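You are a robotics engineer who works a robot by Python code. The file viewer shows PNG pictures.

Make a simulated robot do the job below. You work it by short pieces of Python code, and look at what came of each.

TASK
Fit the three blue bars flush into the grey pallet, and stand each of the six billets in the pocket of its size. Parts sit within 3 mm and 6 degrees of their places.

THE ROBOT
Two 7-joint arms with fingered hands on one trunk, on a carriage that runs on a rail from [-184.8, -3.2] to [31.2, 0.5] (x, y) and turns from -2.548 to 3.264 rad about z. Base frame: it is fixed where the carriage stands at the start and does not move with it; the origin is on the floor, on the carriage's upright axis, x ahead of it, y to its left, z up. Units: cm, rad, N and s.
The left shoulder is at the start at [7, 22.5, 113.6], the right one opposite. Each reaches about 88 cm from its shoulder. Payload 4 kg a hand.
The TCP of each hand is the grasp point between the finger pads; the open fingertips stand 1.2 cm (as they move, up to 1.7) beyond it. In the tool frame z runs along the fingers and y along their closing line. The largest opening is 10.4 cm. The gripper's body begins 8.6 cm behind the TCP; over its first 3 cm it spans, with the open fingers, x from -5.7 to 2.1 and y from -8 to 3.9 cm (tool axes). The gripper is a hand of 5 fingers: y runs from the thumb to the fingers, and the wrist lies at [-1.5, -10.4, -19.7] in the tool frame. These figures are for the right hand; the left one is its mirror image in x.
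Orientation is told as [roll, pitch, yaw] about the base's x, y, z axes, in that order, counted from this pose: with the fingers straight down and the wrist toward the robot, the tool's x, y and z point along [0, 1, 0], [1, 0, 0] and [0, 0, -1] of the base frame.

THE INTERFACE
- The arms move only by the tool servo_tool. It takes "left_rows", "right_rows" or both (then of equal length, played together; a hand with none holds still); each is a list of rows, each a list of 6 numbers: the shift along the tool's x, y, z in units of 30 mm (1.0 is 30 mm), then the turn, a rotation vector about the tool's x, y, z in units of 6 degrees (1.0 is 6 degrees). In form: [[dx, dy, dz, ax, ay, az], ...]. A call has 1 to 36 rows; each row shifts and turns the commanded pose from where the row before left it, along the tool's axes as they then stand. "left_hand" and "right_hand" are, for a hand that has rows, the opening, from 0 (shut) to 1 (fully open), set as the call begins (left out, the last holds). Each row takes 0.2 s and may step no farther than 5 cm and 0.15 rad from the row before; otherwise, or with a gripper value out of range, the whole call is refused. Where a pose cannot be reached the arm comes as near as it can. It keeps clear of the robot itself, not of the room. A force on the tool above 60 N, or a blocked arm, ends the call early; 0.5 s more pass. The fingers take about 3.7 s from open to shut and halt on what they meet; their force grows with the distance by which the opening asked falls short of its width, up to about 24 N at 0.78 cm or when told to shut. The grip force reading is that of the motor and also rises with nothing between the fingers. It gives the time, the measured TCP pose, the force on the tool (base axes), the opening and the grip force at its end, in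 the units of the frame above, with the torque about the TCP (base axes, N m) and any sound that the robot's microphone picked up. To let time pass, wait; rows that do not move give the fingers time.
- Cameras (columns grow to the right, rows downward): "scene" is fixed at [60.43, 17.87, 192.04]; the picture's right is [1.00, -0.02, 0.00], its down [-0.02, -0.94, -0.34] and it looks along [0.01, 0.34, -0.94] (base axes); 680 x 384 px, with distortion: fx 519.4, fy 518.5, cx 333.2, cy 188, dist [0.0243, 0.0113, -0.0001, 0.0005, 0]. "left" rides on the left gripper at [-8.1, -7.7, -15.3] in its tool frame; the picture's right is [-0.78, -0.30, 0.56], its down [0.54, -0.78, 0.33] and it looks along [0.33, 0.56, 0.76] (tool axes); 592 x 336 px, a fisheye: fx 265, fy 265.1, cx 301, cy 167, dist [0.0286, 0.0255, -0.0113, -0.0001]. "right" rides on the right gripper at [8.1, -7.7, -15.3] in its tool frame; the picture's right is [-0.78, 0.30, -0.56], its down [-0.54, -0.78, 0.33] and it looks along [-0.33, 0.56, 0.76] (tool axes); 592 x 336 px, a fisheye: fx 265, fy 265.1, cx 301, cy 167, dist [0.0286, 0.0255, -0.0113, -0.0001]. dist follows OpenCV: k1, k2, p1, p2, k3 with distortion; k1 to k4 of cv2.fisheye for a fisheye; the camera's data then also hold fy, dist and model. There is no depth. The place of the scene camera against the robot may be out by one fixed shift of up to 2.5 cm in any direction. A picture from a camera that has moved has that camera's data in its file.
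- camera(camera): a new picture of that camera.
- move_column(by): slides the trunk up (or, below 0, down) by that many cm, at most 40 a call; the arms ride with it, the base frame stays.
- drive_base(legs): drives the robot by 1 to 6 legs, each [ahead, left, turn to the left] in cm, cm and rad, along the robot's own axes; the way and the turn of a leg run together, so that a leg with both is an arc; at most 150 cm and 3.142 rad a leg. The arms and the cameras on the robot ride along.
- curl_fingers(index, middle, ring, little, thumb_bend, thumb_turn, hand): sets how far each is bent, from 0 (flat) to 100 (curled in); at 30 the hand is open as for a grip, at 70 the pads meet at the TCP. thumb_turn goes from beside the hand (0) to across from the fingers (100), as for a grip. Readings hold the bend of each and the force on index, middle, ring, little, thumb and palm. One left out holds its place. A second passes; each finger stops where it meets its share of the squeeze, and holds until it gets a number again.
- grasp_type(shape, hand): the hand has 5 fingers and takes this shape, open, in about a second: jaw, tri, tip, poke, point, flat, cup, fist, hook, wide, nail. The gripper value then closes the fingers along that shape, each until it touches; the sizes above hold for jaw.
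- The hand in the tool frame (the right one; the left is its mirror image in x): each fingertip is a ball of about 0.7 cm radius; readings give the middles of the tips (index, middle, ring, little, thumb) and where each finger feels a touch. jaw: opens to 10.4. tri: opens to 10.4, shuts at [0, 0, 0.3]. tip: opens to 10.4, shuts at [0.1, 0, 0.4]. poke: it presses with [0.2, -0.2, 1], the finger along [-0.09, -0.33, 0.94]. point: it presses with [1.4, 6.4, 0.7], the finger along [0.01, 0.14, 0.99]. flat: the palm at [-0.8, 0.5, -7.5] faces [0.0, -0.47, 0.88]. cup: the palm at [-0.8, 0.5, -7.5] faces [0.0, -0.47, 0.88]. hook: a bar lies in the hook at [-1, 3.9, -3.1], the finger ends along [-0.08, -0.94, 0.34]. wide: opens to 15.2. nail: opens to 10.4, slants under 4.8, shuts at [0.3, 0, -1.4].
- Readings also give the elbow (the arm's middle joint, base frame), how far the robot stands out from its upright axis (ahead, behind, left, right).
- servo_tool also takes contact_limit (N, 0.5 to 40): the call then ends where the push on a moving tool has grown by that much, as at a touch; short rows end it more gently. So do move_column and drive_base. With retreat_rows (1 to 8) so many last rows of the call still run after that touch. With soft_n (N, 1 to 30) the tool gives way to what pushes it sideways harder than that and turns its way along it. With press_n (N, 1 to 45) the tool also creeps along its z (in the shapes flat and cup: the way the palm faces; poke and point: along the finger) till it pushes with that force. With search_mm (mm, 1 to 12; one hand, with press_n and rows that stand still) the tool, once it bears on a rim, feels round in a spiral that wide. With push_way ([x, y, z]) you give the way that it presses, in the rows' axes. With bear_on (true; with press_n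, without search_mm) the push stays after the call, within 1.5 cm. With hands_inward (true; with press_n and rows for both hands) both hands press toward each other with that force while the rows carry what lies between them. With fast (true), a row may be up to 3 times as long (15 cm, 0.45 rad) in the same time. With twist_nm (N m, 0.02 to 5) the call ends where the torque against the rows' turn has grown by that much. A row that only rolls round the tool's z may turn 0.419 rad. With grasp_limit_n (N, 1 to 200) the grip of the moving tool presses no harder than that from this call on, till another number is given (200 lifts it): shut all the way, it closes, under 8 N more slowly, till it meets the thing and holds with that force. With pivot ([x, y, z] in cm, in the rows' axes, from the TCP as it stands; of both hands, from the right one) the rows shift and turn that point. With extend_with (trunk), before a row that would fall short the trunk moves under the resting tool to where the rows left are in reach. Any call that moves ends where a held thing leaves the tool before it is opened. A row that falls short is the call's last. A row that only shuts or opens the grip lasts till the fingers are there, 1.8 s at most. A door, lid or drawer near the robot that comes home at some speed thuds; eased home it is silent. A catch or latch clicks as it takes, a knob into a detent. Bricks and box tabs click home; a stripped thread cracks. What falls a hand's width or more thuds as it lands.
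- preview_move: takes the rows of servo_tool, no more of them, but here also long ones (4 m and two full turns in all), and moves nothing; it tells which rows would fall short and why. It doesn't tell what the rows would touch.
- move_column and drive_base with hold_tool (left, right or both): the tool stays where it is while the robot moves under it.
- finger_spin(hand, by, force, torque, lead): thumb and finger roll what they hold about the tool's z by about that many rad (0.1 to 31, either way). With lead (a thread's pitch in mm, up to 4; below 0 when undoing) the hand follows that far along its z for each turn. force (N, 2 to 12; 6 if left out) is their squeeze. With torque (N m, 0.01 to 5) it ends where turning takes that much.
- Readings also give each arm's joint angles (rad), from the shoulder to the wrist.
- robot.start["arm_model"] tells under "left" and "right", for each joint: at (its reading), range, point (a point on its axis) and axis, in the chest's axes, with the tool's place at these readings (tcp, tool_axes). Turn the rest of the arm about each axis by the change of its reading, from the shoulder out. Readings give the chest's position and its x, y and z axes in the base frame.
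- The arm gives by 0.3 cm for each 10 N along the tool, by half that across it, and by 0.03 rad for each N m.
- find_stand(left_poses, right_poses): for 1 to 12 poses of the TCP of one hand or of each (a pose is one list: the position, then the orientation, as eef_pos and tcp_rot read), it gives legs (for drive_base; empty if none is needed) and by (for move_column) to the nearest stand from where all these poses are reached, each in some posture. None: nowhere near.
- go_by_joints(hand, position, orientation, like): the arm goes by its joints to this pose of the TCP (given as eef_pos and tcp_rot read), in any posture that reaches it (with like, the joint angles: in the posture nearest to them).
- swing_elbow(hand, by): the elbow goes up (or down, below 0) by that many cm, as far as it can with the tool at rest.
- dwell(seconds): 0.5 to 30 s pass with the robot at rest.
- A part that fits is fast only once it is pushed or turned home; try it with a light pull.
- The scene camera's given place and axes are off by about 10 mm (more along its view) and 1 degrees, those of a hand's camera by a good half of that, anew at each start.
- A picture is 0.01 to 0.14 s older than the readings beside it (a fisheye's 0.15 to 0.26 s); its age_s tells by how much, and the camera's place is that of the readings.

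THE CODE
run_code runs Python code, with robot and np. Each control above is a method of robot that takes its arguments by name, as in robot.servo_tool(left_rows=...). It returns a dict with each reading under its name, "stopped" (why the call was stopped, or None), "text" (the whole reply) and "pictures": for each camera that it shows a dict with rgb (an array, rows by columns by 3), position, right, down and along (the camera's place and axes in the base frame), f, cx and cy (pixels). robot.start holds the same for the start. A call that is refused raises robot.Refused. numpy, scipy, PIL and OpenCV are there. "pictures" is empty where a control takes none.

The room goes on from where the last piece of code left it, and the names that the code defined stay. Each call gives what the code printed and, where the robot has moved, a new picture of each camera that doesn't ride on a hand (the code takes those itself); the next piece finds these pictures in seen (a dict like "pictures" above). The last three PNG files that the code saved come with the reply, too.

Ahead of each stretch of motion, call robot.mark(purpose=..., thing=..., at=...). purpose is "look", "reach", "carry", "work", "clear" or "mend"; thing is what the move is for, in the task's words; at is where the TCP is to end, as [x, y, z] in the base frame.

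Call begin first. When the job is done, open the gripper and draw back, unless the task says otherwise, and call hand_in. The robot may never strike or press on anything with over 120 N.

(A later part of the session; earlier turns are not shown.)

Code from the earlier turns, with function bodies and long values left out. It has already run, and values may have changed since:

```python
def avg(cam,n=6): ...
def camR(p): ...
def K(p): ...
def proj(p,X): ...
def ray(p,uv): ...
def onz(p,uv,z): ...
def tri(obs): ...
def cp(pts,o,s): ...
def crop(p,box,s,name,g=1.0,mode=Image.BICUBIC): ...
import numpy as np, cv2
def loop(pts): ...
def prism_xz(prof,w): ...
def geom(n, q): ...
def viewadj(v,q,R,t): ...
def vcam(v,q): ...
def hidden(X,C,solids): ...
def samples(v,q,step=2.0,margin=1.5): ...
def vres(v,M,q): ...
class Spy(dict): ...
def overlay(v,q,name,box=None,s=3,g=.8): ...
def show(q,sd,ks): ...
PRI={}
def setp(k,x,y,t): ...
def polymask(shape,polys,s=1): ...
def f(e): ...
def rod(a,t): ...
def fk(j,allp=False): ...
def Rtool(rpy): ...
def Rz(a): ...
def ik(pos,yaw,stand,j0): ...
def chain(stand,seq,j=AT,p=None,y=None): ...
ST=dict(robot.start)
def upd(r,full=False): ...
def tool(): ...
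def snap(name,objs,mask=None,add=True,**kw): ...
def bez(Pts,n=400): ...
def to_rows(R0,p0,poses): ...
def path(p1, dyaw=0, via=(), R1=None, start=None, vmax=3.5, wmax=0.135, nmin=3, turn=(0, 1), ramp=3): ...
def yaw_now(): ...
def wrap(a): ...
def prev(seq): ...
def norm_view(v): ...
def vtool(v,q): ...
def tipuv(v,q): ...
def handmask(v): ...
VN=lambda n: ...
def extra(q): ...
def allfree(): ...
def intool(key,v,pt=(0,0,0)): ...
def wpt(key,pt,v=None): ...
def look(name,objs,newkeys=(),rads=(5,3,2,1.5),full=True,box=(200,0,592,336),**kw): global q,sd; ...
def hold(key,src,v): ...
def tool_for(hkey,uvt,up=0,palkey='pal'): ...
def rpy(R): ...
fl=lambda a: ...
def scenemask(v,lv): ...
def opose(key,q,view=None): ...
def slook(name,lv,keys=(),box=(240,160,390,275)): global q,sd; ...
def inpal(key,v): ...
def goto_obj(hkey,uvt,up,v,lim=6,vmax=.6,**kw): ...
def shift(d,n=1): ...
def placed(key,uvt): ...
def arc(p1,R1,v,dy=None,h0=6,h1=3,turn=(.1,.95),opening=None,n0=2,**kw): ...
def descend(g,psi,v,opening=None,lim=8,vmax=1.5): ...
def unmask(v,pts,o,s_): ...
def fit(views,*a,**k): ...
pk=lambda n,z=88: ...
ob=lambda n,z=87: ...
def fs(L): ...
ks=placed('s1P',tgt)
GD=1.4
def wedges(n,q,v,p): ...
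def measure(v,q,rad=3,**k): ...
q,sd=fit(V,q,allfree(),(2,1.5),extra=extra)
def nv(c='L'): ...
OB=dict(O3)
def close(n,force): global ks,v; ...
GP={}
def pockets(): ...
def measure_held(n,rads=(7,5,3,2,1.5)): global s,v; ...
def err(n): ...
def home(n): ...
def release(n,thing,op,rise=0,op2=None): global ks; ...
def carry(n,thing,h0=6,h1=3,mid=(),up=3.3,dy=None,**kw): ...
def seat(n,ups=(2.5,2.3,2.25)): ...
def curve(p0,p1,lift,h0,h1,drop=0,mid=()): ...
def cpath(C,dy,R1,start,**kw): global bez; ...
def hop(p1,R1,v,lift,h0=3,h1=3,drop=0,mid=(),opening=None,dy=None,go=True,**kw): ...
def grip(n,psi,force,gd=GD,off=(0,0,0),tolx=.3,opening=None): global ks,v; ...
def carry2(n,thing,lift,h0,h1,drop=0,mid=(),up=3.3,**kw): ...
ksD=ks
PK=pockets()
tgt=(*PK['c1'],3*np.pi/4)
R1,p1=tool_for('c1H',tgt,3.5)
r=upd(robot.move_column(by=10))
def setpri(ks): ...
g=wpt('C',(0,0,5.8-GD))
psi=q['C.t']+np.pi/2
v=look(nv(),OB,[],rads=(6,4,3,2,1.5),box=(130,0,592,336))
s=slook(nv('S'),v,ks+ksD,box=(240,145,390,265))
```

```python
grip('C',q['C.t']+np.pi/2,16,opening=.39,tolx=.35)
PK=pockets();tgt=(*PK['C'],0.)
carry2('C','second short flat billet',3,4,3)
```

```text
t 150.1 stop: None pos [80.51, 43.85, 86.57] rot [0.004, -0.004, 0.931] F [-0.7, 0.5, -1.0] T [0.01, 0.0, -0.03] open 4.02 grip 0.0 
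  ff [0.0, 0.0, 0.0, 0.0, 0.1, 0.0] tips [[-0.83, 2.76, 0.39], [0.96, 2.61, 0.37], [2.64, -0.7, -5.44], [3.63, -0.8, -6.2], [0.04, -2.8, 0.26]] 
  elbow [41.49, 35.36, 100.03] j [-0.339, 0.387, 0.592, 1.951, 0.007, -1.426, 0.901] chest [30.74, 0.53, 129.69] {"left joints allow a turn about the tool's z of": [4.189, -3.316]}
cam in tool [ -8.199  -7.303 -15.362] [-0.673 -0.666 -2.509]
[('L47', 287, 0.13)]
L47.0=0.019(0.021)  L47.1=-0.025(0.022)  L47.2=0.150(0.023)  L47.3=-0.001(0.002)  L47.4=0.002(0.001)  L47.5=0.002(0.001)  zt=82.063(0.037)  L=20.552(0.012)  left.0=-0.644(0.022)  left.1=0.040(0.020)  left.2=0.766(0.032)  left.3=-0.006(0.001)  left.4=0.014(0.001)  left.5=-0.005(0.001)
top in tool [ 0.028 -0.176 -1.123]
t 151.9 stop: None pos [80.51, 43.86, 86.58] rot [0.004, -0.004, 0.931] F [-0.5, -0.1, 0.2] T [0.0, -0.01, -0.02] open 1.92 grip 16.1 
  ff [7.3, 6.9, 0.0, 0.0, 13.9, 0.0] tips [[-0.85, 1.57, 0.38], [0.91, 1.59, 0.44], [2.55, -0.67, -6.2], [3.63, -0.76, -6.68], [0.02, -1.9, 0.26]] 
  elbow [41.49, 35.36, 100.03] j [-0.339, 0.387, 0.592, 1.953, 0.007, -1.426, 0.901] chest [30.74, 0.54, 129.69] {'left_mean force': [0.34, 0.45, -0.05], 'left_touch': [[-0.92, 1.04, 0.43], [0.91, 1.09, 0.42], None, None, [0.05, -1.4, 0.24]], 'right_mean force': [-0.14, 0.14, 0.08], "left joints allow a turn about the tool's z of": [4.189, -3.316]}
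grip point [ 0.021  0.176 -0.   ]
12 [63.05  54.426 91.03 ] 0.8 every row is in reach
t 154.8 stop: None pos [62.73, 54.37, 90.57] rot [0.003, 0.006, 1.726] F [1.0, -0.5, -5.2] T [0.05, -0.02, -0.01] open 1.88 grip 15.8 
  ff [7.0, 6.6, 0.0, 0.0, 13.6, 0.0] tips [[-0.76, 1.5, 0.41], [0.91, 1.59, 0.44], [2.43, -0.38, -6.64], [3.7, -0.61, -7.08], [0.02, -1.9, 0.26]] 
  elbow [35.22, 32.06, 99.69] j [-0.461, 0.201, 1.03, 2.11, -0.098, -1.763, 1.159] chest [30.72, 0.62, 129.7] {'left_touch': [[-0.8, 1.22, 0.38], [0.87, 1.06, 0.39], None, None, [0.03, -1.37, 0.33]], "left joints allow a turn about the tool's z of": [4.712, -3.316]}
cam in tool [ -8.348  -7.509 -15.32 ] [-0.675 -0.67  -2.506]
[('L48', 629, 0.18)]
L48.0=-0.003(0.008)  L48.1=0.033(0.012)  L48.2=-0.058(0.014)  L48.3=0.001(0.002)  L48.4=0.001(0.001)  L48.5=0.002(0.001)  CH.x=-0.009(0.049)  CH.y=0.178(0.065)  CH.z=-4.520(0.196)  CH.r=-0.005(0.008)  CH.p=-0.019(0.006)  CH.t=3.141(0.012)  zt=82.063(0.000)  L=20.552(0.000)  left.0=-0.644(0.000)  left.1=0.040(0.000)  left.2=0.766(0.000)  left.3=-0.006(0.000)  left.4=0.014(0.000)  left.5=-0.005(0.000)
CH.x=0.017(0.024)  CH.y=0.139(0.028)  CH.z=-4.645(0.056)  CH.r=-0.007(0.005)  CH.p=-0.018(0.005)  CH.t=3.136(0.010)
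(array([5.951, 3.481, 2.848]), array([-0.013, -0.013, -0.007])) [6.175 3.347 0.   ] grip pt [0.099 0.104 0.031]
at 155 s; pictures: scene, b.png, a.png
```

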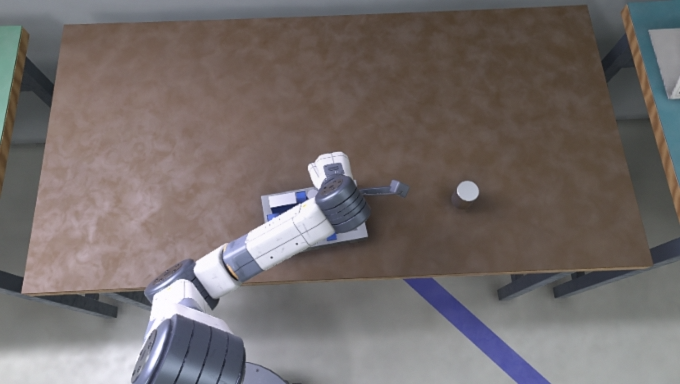

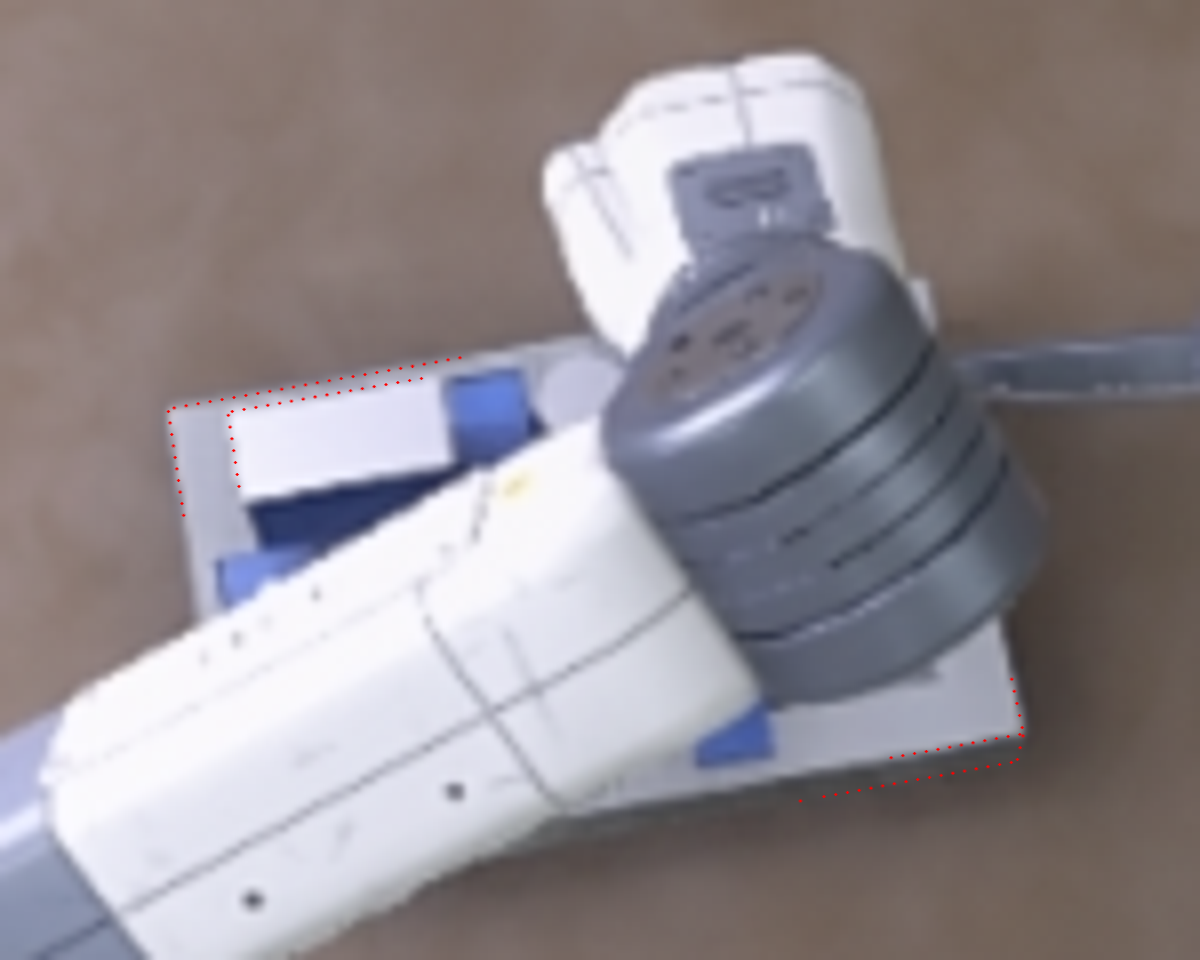

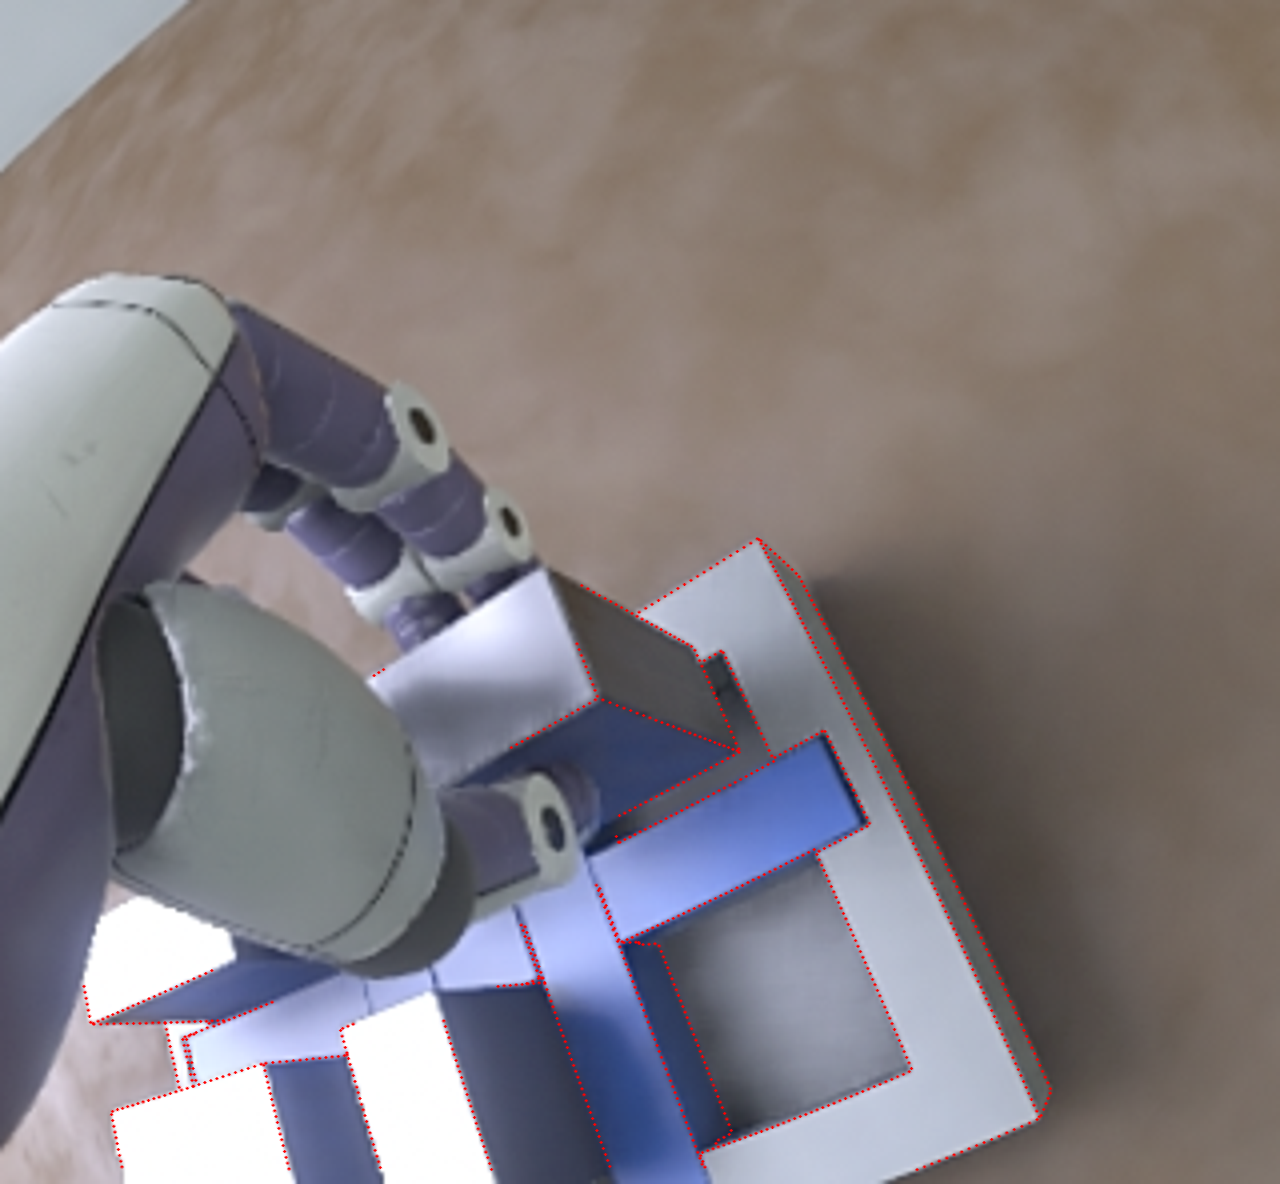

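```python
seat('C',(2.35,2.3,2.25))
```

```text
delta [ 0.313 -0.148 -0.497] [0.011 0.015 0.007]
t 155.8 stop: None pos [63.38, 54.3, 90.11] rot [0.011, -0.008, 1.732] F [-0.5, 0.0, -5.5] T [0.03, 0.0, 0.01] open 1.88 grip 16.1 
  ff [7.1, 6.5, 0.0, 0.0, 13.6, 0.1] tips [[-0.76, 1.5, 0.41], [0.91, 1.59, 0.44], [2.43, -0.38, -6.64], [3.7, -0.61, -7.08], [0.02, -1.9, 0.26]] 
  elbow [35.48, 31.68, 99.57] j [-0.45, 0.201, 1.0, 2.094, -0.131, -1.756, 1.175] chest [30.71, 0.62, 129.7] {'left_touch': [[-0.85, 1.08, 0.39], [0.86, 1.06, 0.4], None, None, [-0.06, -1.4, 0.32]], "left joints allow a turn about the tool's z of": [4.712, -3.142]}
cam in tool [ -8.052  -7.671 -14.991] [-0.673 -0.67  -2.508]
[('L49', 588, 0.14)]
L49.0=-0.068(0.007)  L49.1=0.050(0.011)  L49.2=0.113(0.014)  L49.3=0.001(0.002)  L49.4=0.002(0.001)  L49.5=-0.001(0.001)  CH.x=0.026(0.056)  CH.y=0.142(0.082)  CH.z=-4.631(0.247)  CH.r=-0.008(0.009)  CH.p=-0.017(0.008)  CH.t=3.131(0.016)  zt=82.055(0.000)  L=20.554(0.000)  left.0=-0.637(0.000)  left.1=0.040(0.000)  left.2=0.771(0.000)  left.3=-0.006(0.000)  left.4=0.014(0.000)  left.5=-0.005(0.000)
CH.x=0.023(0.022)  CH.y=0.137(0.026)  CH.z=-4.644(0.054)  CH.r=-0.008(0.004)  CH.p=-0.017(0.004)  CH.t=3.132(0.008)
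(array([6.336, 3.321, 2.38 ]), array([ 0.001, -0.004, -0.008])) [6.175 3.347 0.   ] grip pt [0.102 0.101 0.031]
delta [-0.143  0.008 -0.08 ] [-0.002  0.004  0.008]
t 156.9 stop: None pos [63.1, 54.25, 89.94] rot [0.014, -0.006, 1.743] F [-0.3, 0.8, -5.9] T [0.0, 0.03, 0.02] open 1.88 grip 16.1 
  ff [7.1, 6.5, 0.0, 0.0, 13.6, 0.0] tips [[-0.76, 1.5, 0.41], [0.91, 1.59, 0.44], [2.43, -0.38, -6.64], [3.7, -0.61, -7.08], [0.02, -1.9, 0.26]] 
  elbow [35.66, 32.07, 99.5] j [-0.447, 0.202, 1.0, 2.091, -0.136, -1.768, 1.178] chest [30.73, 0.62, 129.7] {'left_touch': [[-0.86, 1.08, 0.46], [0.96, 1.19, 0.38], None, None, [0.01, -1.39, 0.25]], "left joints allow a turn about the tool's z of": [4.712, -3.142]}
cam in tool [ -8.263  -7.605 -15.303] [-0.678 -0.67  -2.506]
[('L50', 585, 0.17)]
L50.0=-0.080(0.007)  L50.1=0.009(0.011)  L50.2=-0.035(0.014)  L50.3=0.002(0.002)  L50.4=0.004(0.001)  L50.5=0.005(0.001)  CH.x=-0.128(0.044)  CH.y=0.365(0.064)  CH.z=-4.619(0.222)  CH.r=-0.044(0.009)  CH.p=-0.040(0.009)  CH.t=3.105(0.013)  zt=82.049(0.000)  L=20.554(0.000)  left.0=-0.636(0.000)  left.1=0.040(0.000)  left.2=0.775(0.000)  left.3=-0.006(0.000)  left.4=0.014(0.000)  left.5=-0.005(0.000)
CH.x=-0.078(0.022)  CH.y=0.358(0.025)  CH.z=-4.631(0.054)  CH.r=-0.045(0.004)  CH.p=-0.030(0.004)  CH.t=3.108(0.007)
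(array([6.185, 3.089, 2.254]), array([-0.038, -0.01 , -0.015])) [6.175 3.347 0.   ] grip pt [0.055 0.144 0.039]
delta [0.018 0.087 0.005] [0.036 0.015 0.015]
t 157.7 stop: None pos [63.08, 54.29, 89.96] rot [0.022, -0.039, 1.757] F [-0.8, 0.0, -4.6] T [0.0, -0.01, 0.01] open 1.88 grip 16.0 
  ff [7.1, 6.6, 0.0, 0.0, 13.8, 0.1] tips [[-0.76, 1.5, 0.41], [0.91, 1.59, 0.44], [2.43, -0.38, -6.64], [3.7, -0.61, -7.08], [0.02, -1.9, 0.26]] 
  elbow [35.89, 31.75, 99.54] j [-0.445, 0.204, 0.977, 2.089, -0.182, -1.773, 1.197] chest [30.71, 0.61, 129.7] {'left_touch': [[-0.84, 1.01, 0.45], [0.89, 1.09, 0.37], None, None, [0.02, -1.38, 0.24]], "left joints allow a turn about the tool's z of": [4.712, -3.142]}
cam in tool [ -8.217  -7.487 -15.368] [-0.673 -0.673 -2.505]
[('L51', 602, 0.16)]
L51.0=0.036(0.007)  L51.1=-0.116(0.011)  L51.2=-0.060(0.014)  L51.3=-0.002(0.002)  L51.4=0.000(0.001)  L51.5=-0.002(0.001)  CH.x=0.018(0.048)  CH.y=0.159(0.063)  CH.z=-4.626(0.191)  CH.r=-0.012(0.008)  CH.p=-0.019(0.006)  CH.t=3.137(0.012)  zt=82.043(0.000)  L=20.554(0.000)  left.0=-0.633(0.000)  left.1=0.042(0.000)  left.2=0.781(0.000)  left.3=-0.006(0.000)  left.4=0.014(0.000)  left.5=-0.005(0.000)
CH.x=0.020(0.019)  CH.y=0.143(0.024)  CH.z=-4.646(0.052)  CH.r=-0.010(0.003)  CH.p=-0.019(0.003)  CH.t=3.131(0.006)
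(array([6.147, 3.415, 2.253]), array([0.027, 0.005, 0.015])) [6.175 3.347 0.   ] grip pt [0.107 0.097 0.03 ]
Traceback (most recent call last):
  File "code54", line 2, in <module>
    seat('C',(2.35,2.3,2.25))
    ~~~~^^^^^^^^^^^^^^^^^^^^^
  File "code43", line 6, in seat
    raise Exception(str((d,z,e)))
Exception: (array([-0.028,  0.068]), np.float64(2.2534248968782977), array([0.027, 0.005, 0.015]))
at 158 s; pictures: scene, b.png, a.png
```

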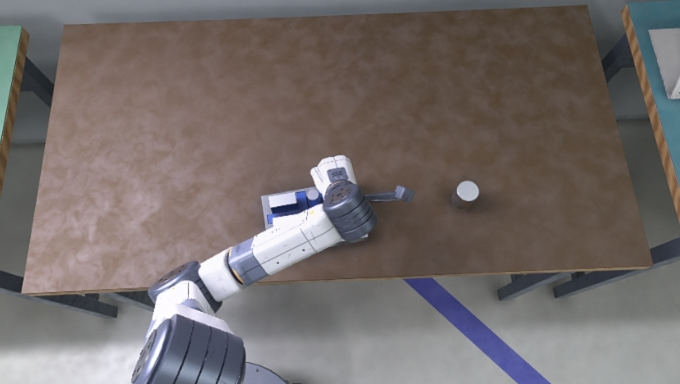

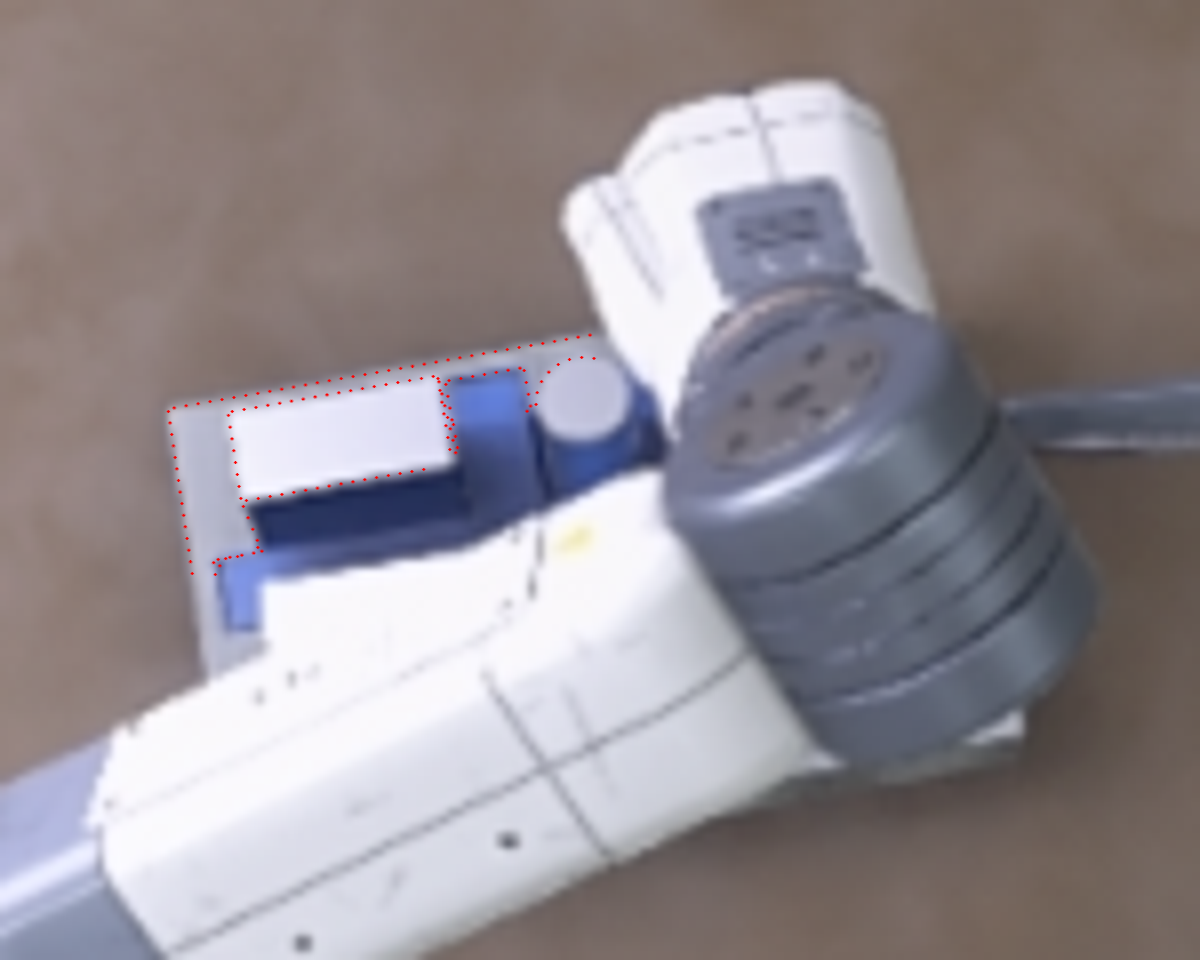

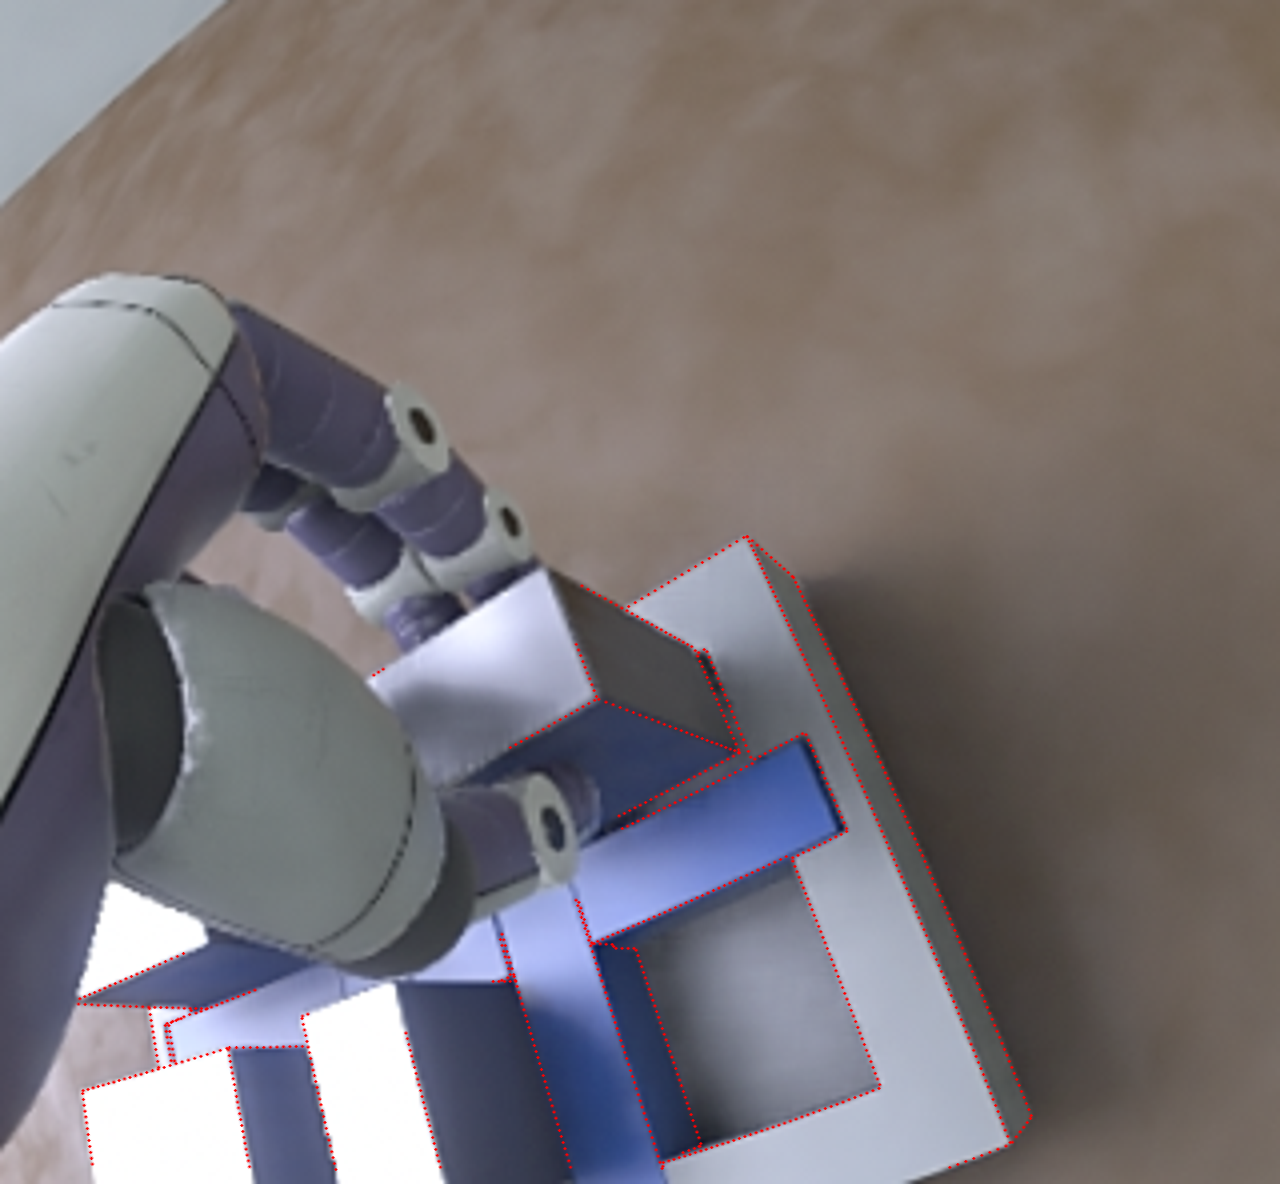

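```python
def home(n):
    poses=[tool_for(n+'H',tgt,u) for u in(2.18,1.95,1.6,1.25,.9,.55,.25,0,-.3)]
    upd(robot.servo_tool(left_rows=to_rows(*vtool(v,q),poses),contact_limit=5));measure_held(n,None)
def measure_held(n,rads=(7,5,3,2,1.5)):
    global v,s
    first=rads is not None and rads[0]>5
    v=look(nv(),{**OB,n:n+'H'},ks if first else [],rads=rads if first else (5,3,2,1.5),box=(130,0,592,336),full=False)
    s=slook(nv('S'),v,ks,box=(240,145,390,265));overlay(v,q,'a.png',(180,40,500,336),4);print(inpal(n+'H',v),np.array(tgt),'grip pt',GP[n](q))
home('C')
```

```text
t 159.2 stop: stopped in row 5 (left hand): the force on the tool changed by as much as was asked; the commanded pose now lies on the row's line, as far along as the tool got pos [63.06, 54.53, 89.47] rot [0.02, -0.018, 1.746] F [0.1, -0.5, -3.5] T [0.0, -0.02, -0.01] open 1.87 grip 16.0 
  ff [7.2, 6.9, 0.0, 0.1, 14.3, 0.0] tips [[-0.76, 1.5, 0.41], [0.91, 1.59, 0.44], [2.43, -0.38, -6.64], [3.7, -0.61, -7.08], [0.02, -1.9, 0.26]] 
  elbow [35.83, 31.82, 99.82] j [-0.442, 0.199, 0.991, 2.077, -0.157, -1.754, 1.183] chest [30.68, 0.58, 129.69] {'left_touch': [[-0.74, 1.1, 0.43], [0.84, 1.1, 0.41], None, None, [0.06, -1.42, 0.3]], "left joints allow a turn about the tool's z of": [4.712, -3.142], 'stopped in row 5 (left hand)': "the force on the tool changed by as much as was asked; the commanded pose now lies on the row's line, as far along as the tool got"}
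cam in tool [ -8.343  -7.556 -15.318] [-0.672 -0.672 -2.508]
[('L52', 605, 0.16)]
L52.0=0.031(0.007)  L52.1=-0.095(0.010)  L52.2=0.031(0.014)  L52.3=0.001(0.002)  L52.4=0.001(0.001)  L52.5=0.002(0.001)  zt=82.050(0.000)  L=20.552(0.000)  left.0=-0.635(0.000)  left.1=0.039(0.000)  left.2=0.774(0.000)  left.3=-0.006(0.000)  left.4=0.014(0.000)  left.5=-0.005(0.000)
CH.x=0.020(0.019)  CH.y=0.150(0.024)  CH.z=-4.641(0.052)  CH.r=-0.010(0.003)  CH.p=-0.020(0.003)  CH.t=3.129(0.006)
(array([6.253, 3.54 , 1.825]), array([0.009, 0.001, 0.006])) [6.175 3.347 0.   ] grip pt [0.111 0.103 0.034]
at 159 s; pictures: scene, b.png, a.png
```

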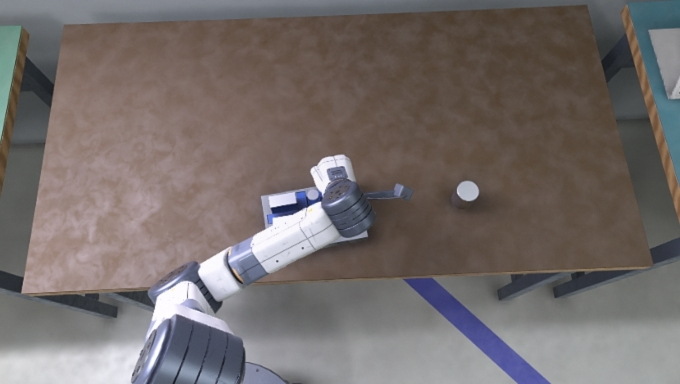

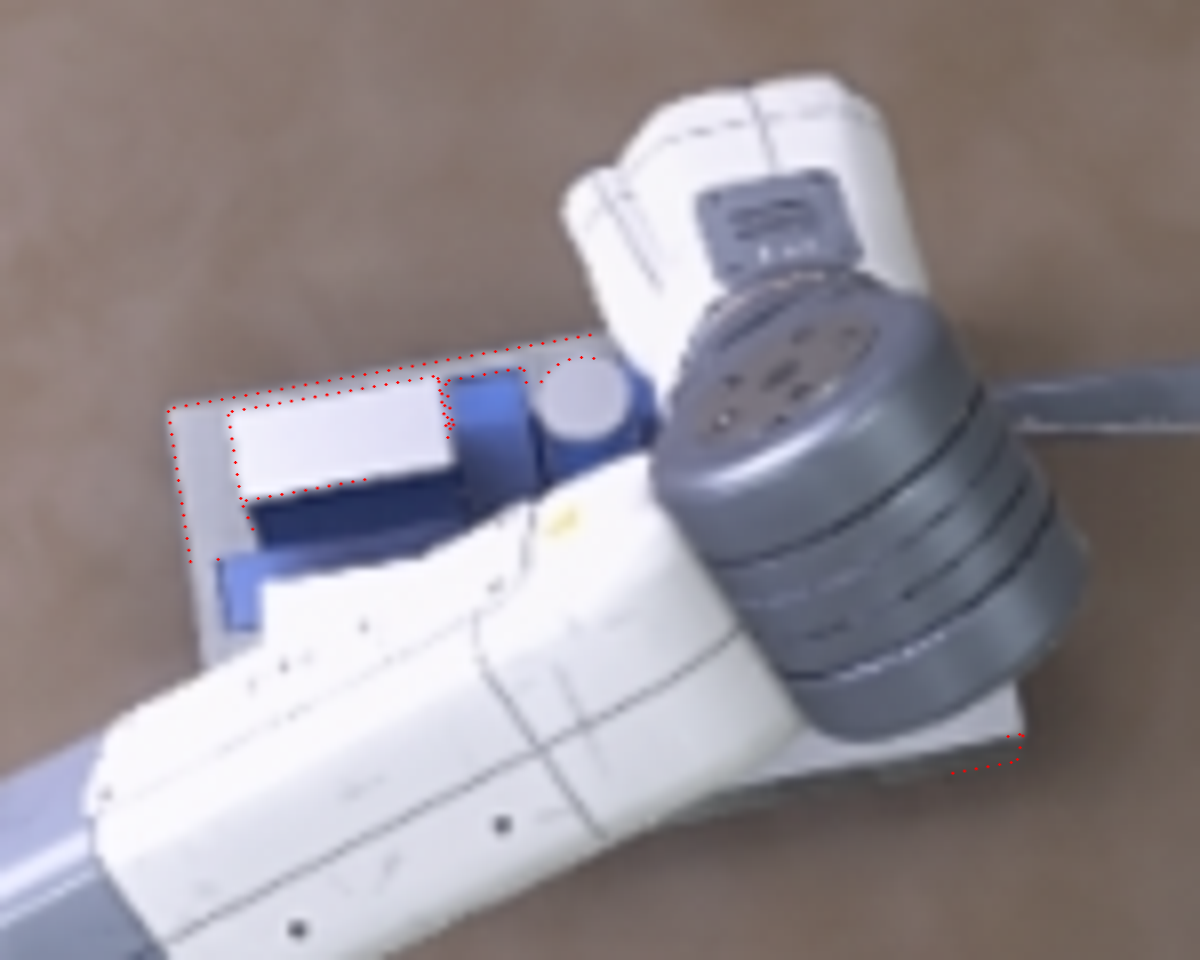

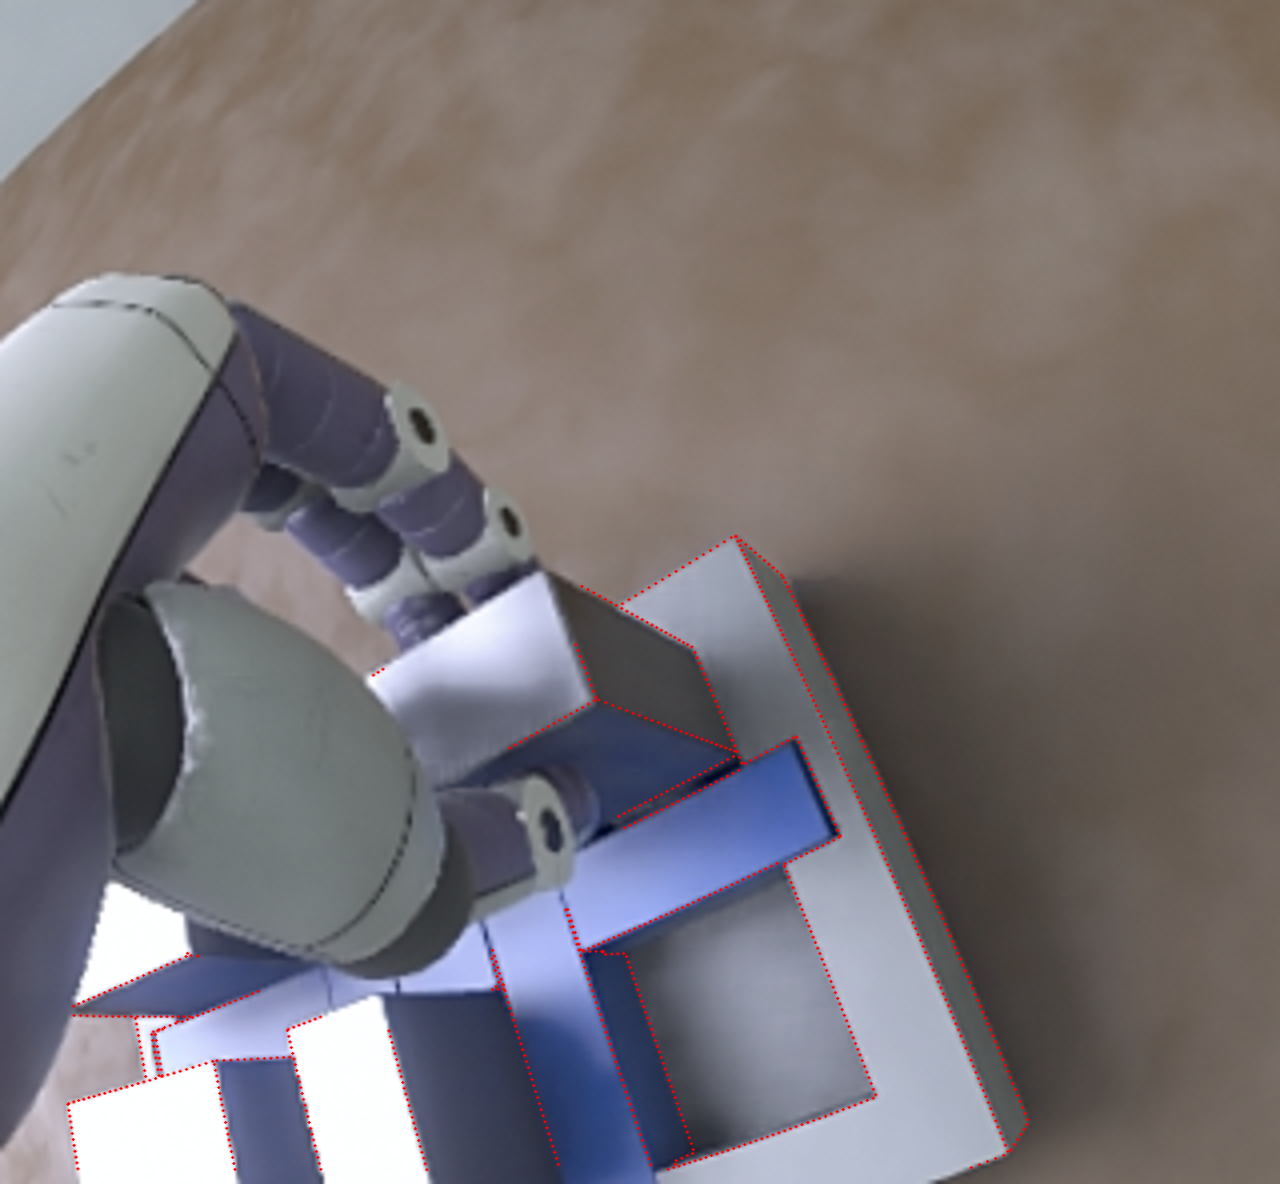

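```python
tgt=(PK['C'][0]-.03,PK['C'][1]+.03,0.)
robot.mark(purpose='mend',thing='second short flat billet',at=fl(tool_for('CH',tgt,0)[1]))
Rp=Rz(q['pal.t'])
upd(robot.servo_tool(left_rows=[shift(Rp@[-.03,-.05,.15])[0],shift(Rp@[-.07,-.11,0])[0]]));measure_held('C',None)
d,z,e=err('C');print(d,z,e)
def down(n):
    z=err(n)[1]+.3;k=int(z/.35)+1
    upd(robot.servo_tool(left_rows=shift([0,0,-z],k),contact_limit=5));measure_held(n,None)
if np.abs(d).max()<.075: down('C')
```

```text
t 159.8 stop: None pos [63.07, 54.37, 89.71] rot [0.018, -0.019, 1.749] F [-0.3, -0.6, -4.9] T [-0.03, 0.02, 0.0] open 1.87 grip 16.4 
  ff [7.4, 6.6, 0.0, 0.2, 14.0, 0.1] tips [[-0.76, 1.5, 0.41], [0.91, 1.59, 0.44], [2.43, -0.38, -6.64], [3.7, -0.61, -7.08], [0.02, -1.9, 0.26]] 
  elbow [35.69, 31.75, 99.36] j [-0.443, 0.195, 0.991, 2.086, -0.159, -1.759, 1.183] chest [30.7, 0.61, 129.7] {'left_touch': [[-0.79, 1.08, 0.41], [0.94, 1.09, 0.42], None, None, [-0.02, -1.34, 0.28]], "left joints allow a turn about the tool's z of": [4.712, -3.142]}
cam in tool [ -8.243  -7.621 -15.118] [-0.674 -0.672 -2.506]
[('L53', 594, 0.16)]
L53.0=-0.035(0.007)  L53.1=0.014(0.010)  L53.2=-0.031(0.013)  L53.3=0.001(0.002)  L53.4=0.002(0.001)  L53.5=0.000(0.001)  zt=82.047(0.000)  L=20.553(0.000)  left.0=-0.633(0.000)  left.1=0.041(0.000)  left.2=0.775(0.000)  left.3=-0.006(0.000)  left.4=0.014(0.000)  left.5=-0.005(0.000)
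CH.x=0.015(0.019)  CH.y=0.154(0.023)  CH.z=-4.635(0.051)  CH.r=-0.010(0.003)  CH.p=-0.021(0.003)  CH.t=3.129(0.005)
(array([6.135, 3.475, 1.918]), array([ 0.01 , -0.   ,  0.006])) [6.145 3.377 0.   ] grip pt [0.111 0.108 0.04 ]
[-0.01   0.099] 1.9180689833558664 [ 0.01  -0.     0.006]
at 160 s; pictures: scene, b.png, a.png
```

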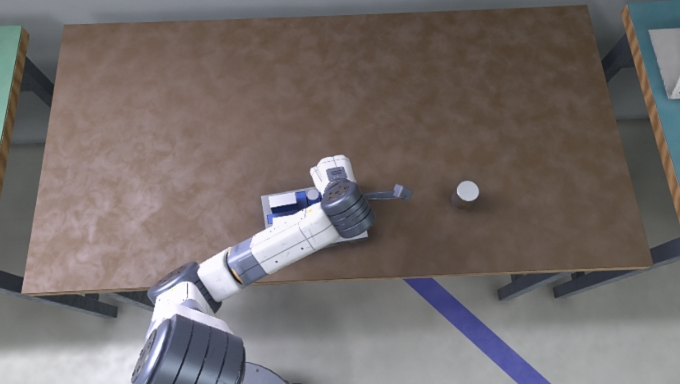

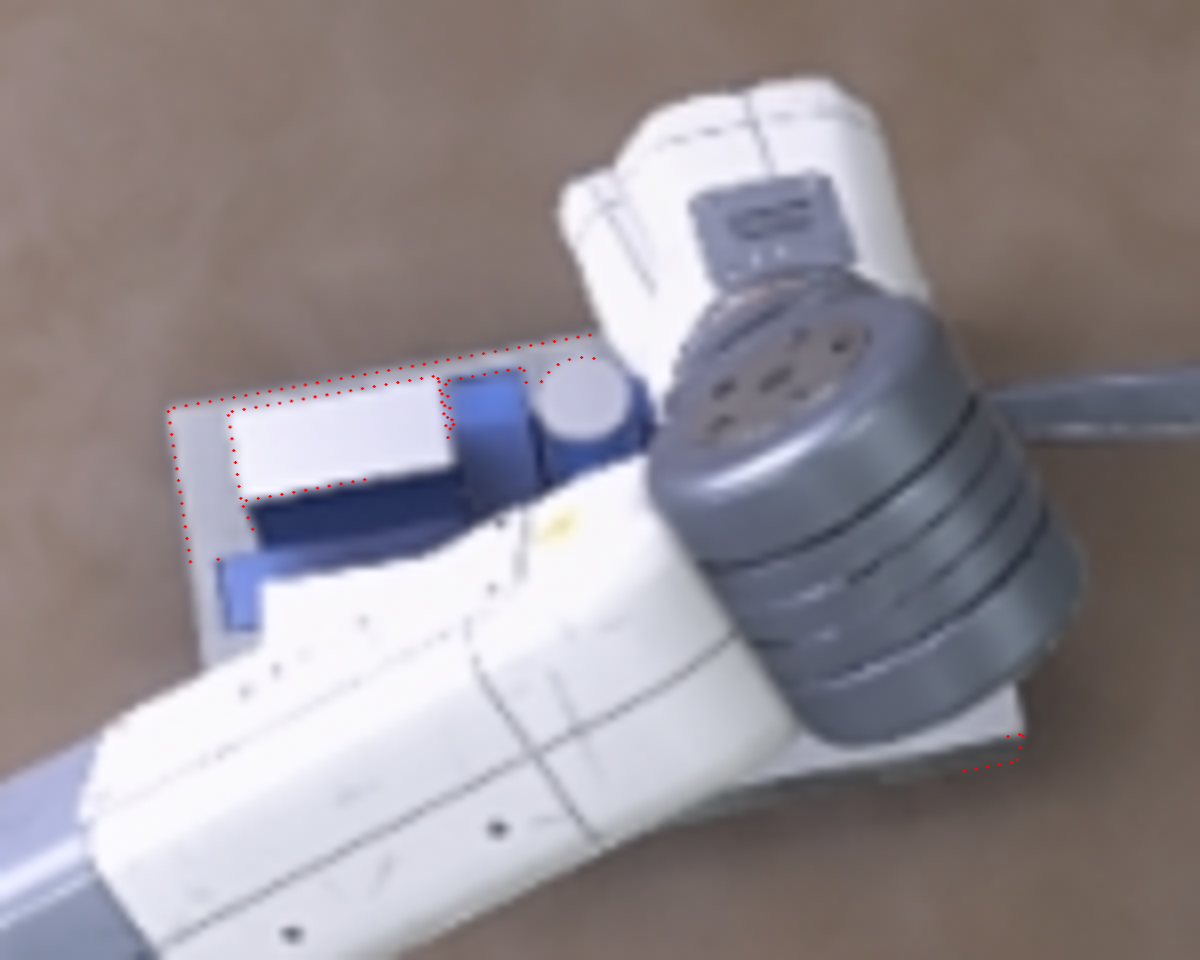

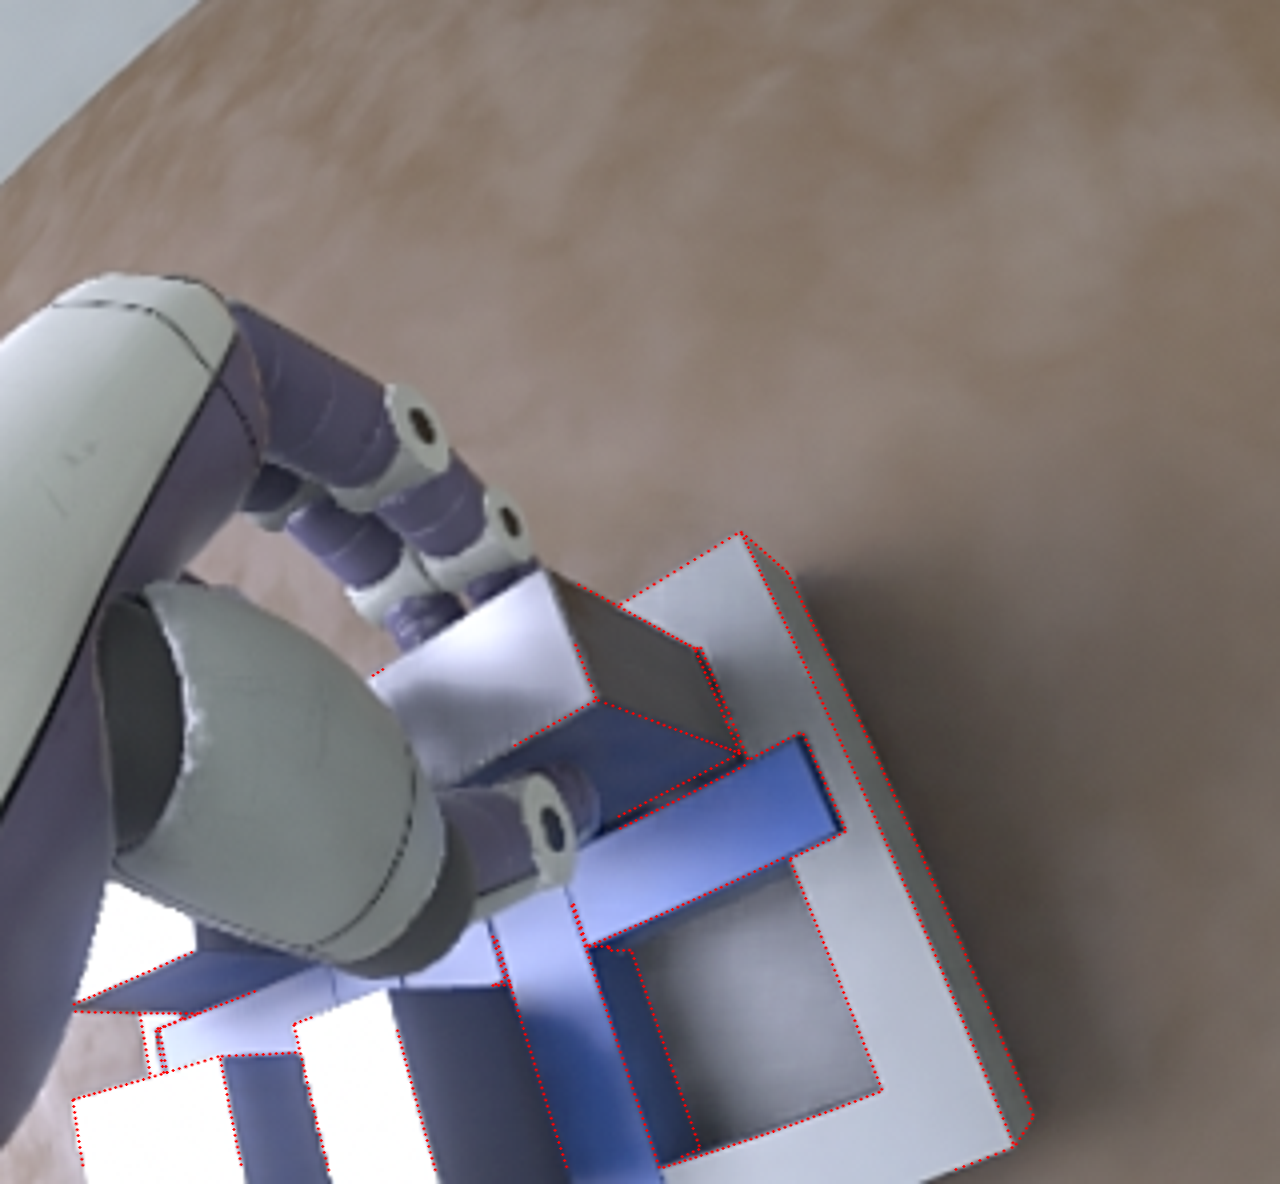

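```python
robot.mark(purpose='carry',thing='second short flat billet',at=fl(tool_for('CH',tgt,0)[1]))
rows=[shift(Rp@[0,-.11,0])[0],shift(Rp@[0,-.02,-.1])[0]]+shift([0,0,-2.2],7)
upd(robot.servo_tool(left_rows=rows,contact_limit=5));measure_held('C',None)
```

```text
t 162.5 stop: stopped in row 9 (left hand): the force on the tool changed by as much as was asked; the commanded pose now lies on the row's line, as far along as the tool got pos [63.07, 54.06, 87.66] rot [0.021, -0.021, 1.748] F [-1.4, 2.8, -3.8] T [0.08, -0.01, -0.07] open 1.88 grip 16.0 
  ff [7.9, 8.4, 0.0, 0.0, 14.2, 0.0] tips [[-0.81, 1.65, 0.43], [0.91, 1.59, 0.44], [2.43, -0.38, -6.64], [3.7, -0.61, -7.08], [0.02, -1.9, 0.26]] 
  elbow [35.14, 30.67, 98.82] j [-0.44, 0.168, 0.969, 2.049, -0.183, -1.702, 1.203] chest [30.7, 0.64, 129.7] {'left_touch': [[-0.79, 1.14, 0.4], [0.77, 1.19, 0.4], None, None, [0.11, -1.44, 0.41]], "left joints allow a turn about the tool's z of": [4.712, -3.142], 'stopped in row 9 (left hand)': "the force on the tool changed by as much as was asked; the commanded pose now lies on the row's line, as far along as the tool got"}
cam in tool [ -8.296  -7.566 -15.3  ] [-0.67  -0.671 -2.507]
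[('L54', 568, 0.19)]
L54.0=-0.090(0.005)  L54.1=0.020(0.006)  L54.2=-0.068(0.012)  L54.3=0.002(0.002)  L54.4=-0.001(0.001)  L54.5=-0.000(0.001)  zt=82.045(0.000)  L=20.551(0.000)  left.0=-0.632(0.000)  left.1=0.040(0.000)  left.2=0.777(0.000)  left.3=-0.006(0.000)  left.4=0.014(0.000)  left.5=-0.005(0.000)
CH.x=0.013(0.018)  CH.y=0.154(0.023)  CH.z=-4.637(0.051)  CH.r=-0.011(0.003)  CH.p=-0.021(0.003)  CH.t=3.128(0.005)
(array([ 6.088,  3.21 , -0.096]), array([ 0.011, -0.002,  0.004])) [6.145 3.377 0.   ] grip pt [0.113 0.102 0.038]
at 163 s; pictures: scene, b.png, a.png
```

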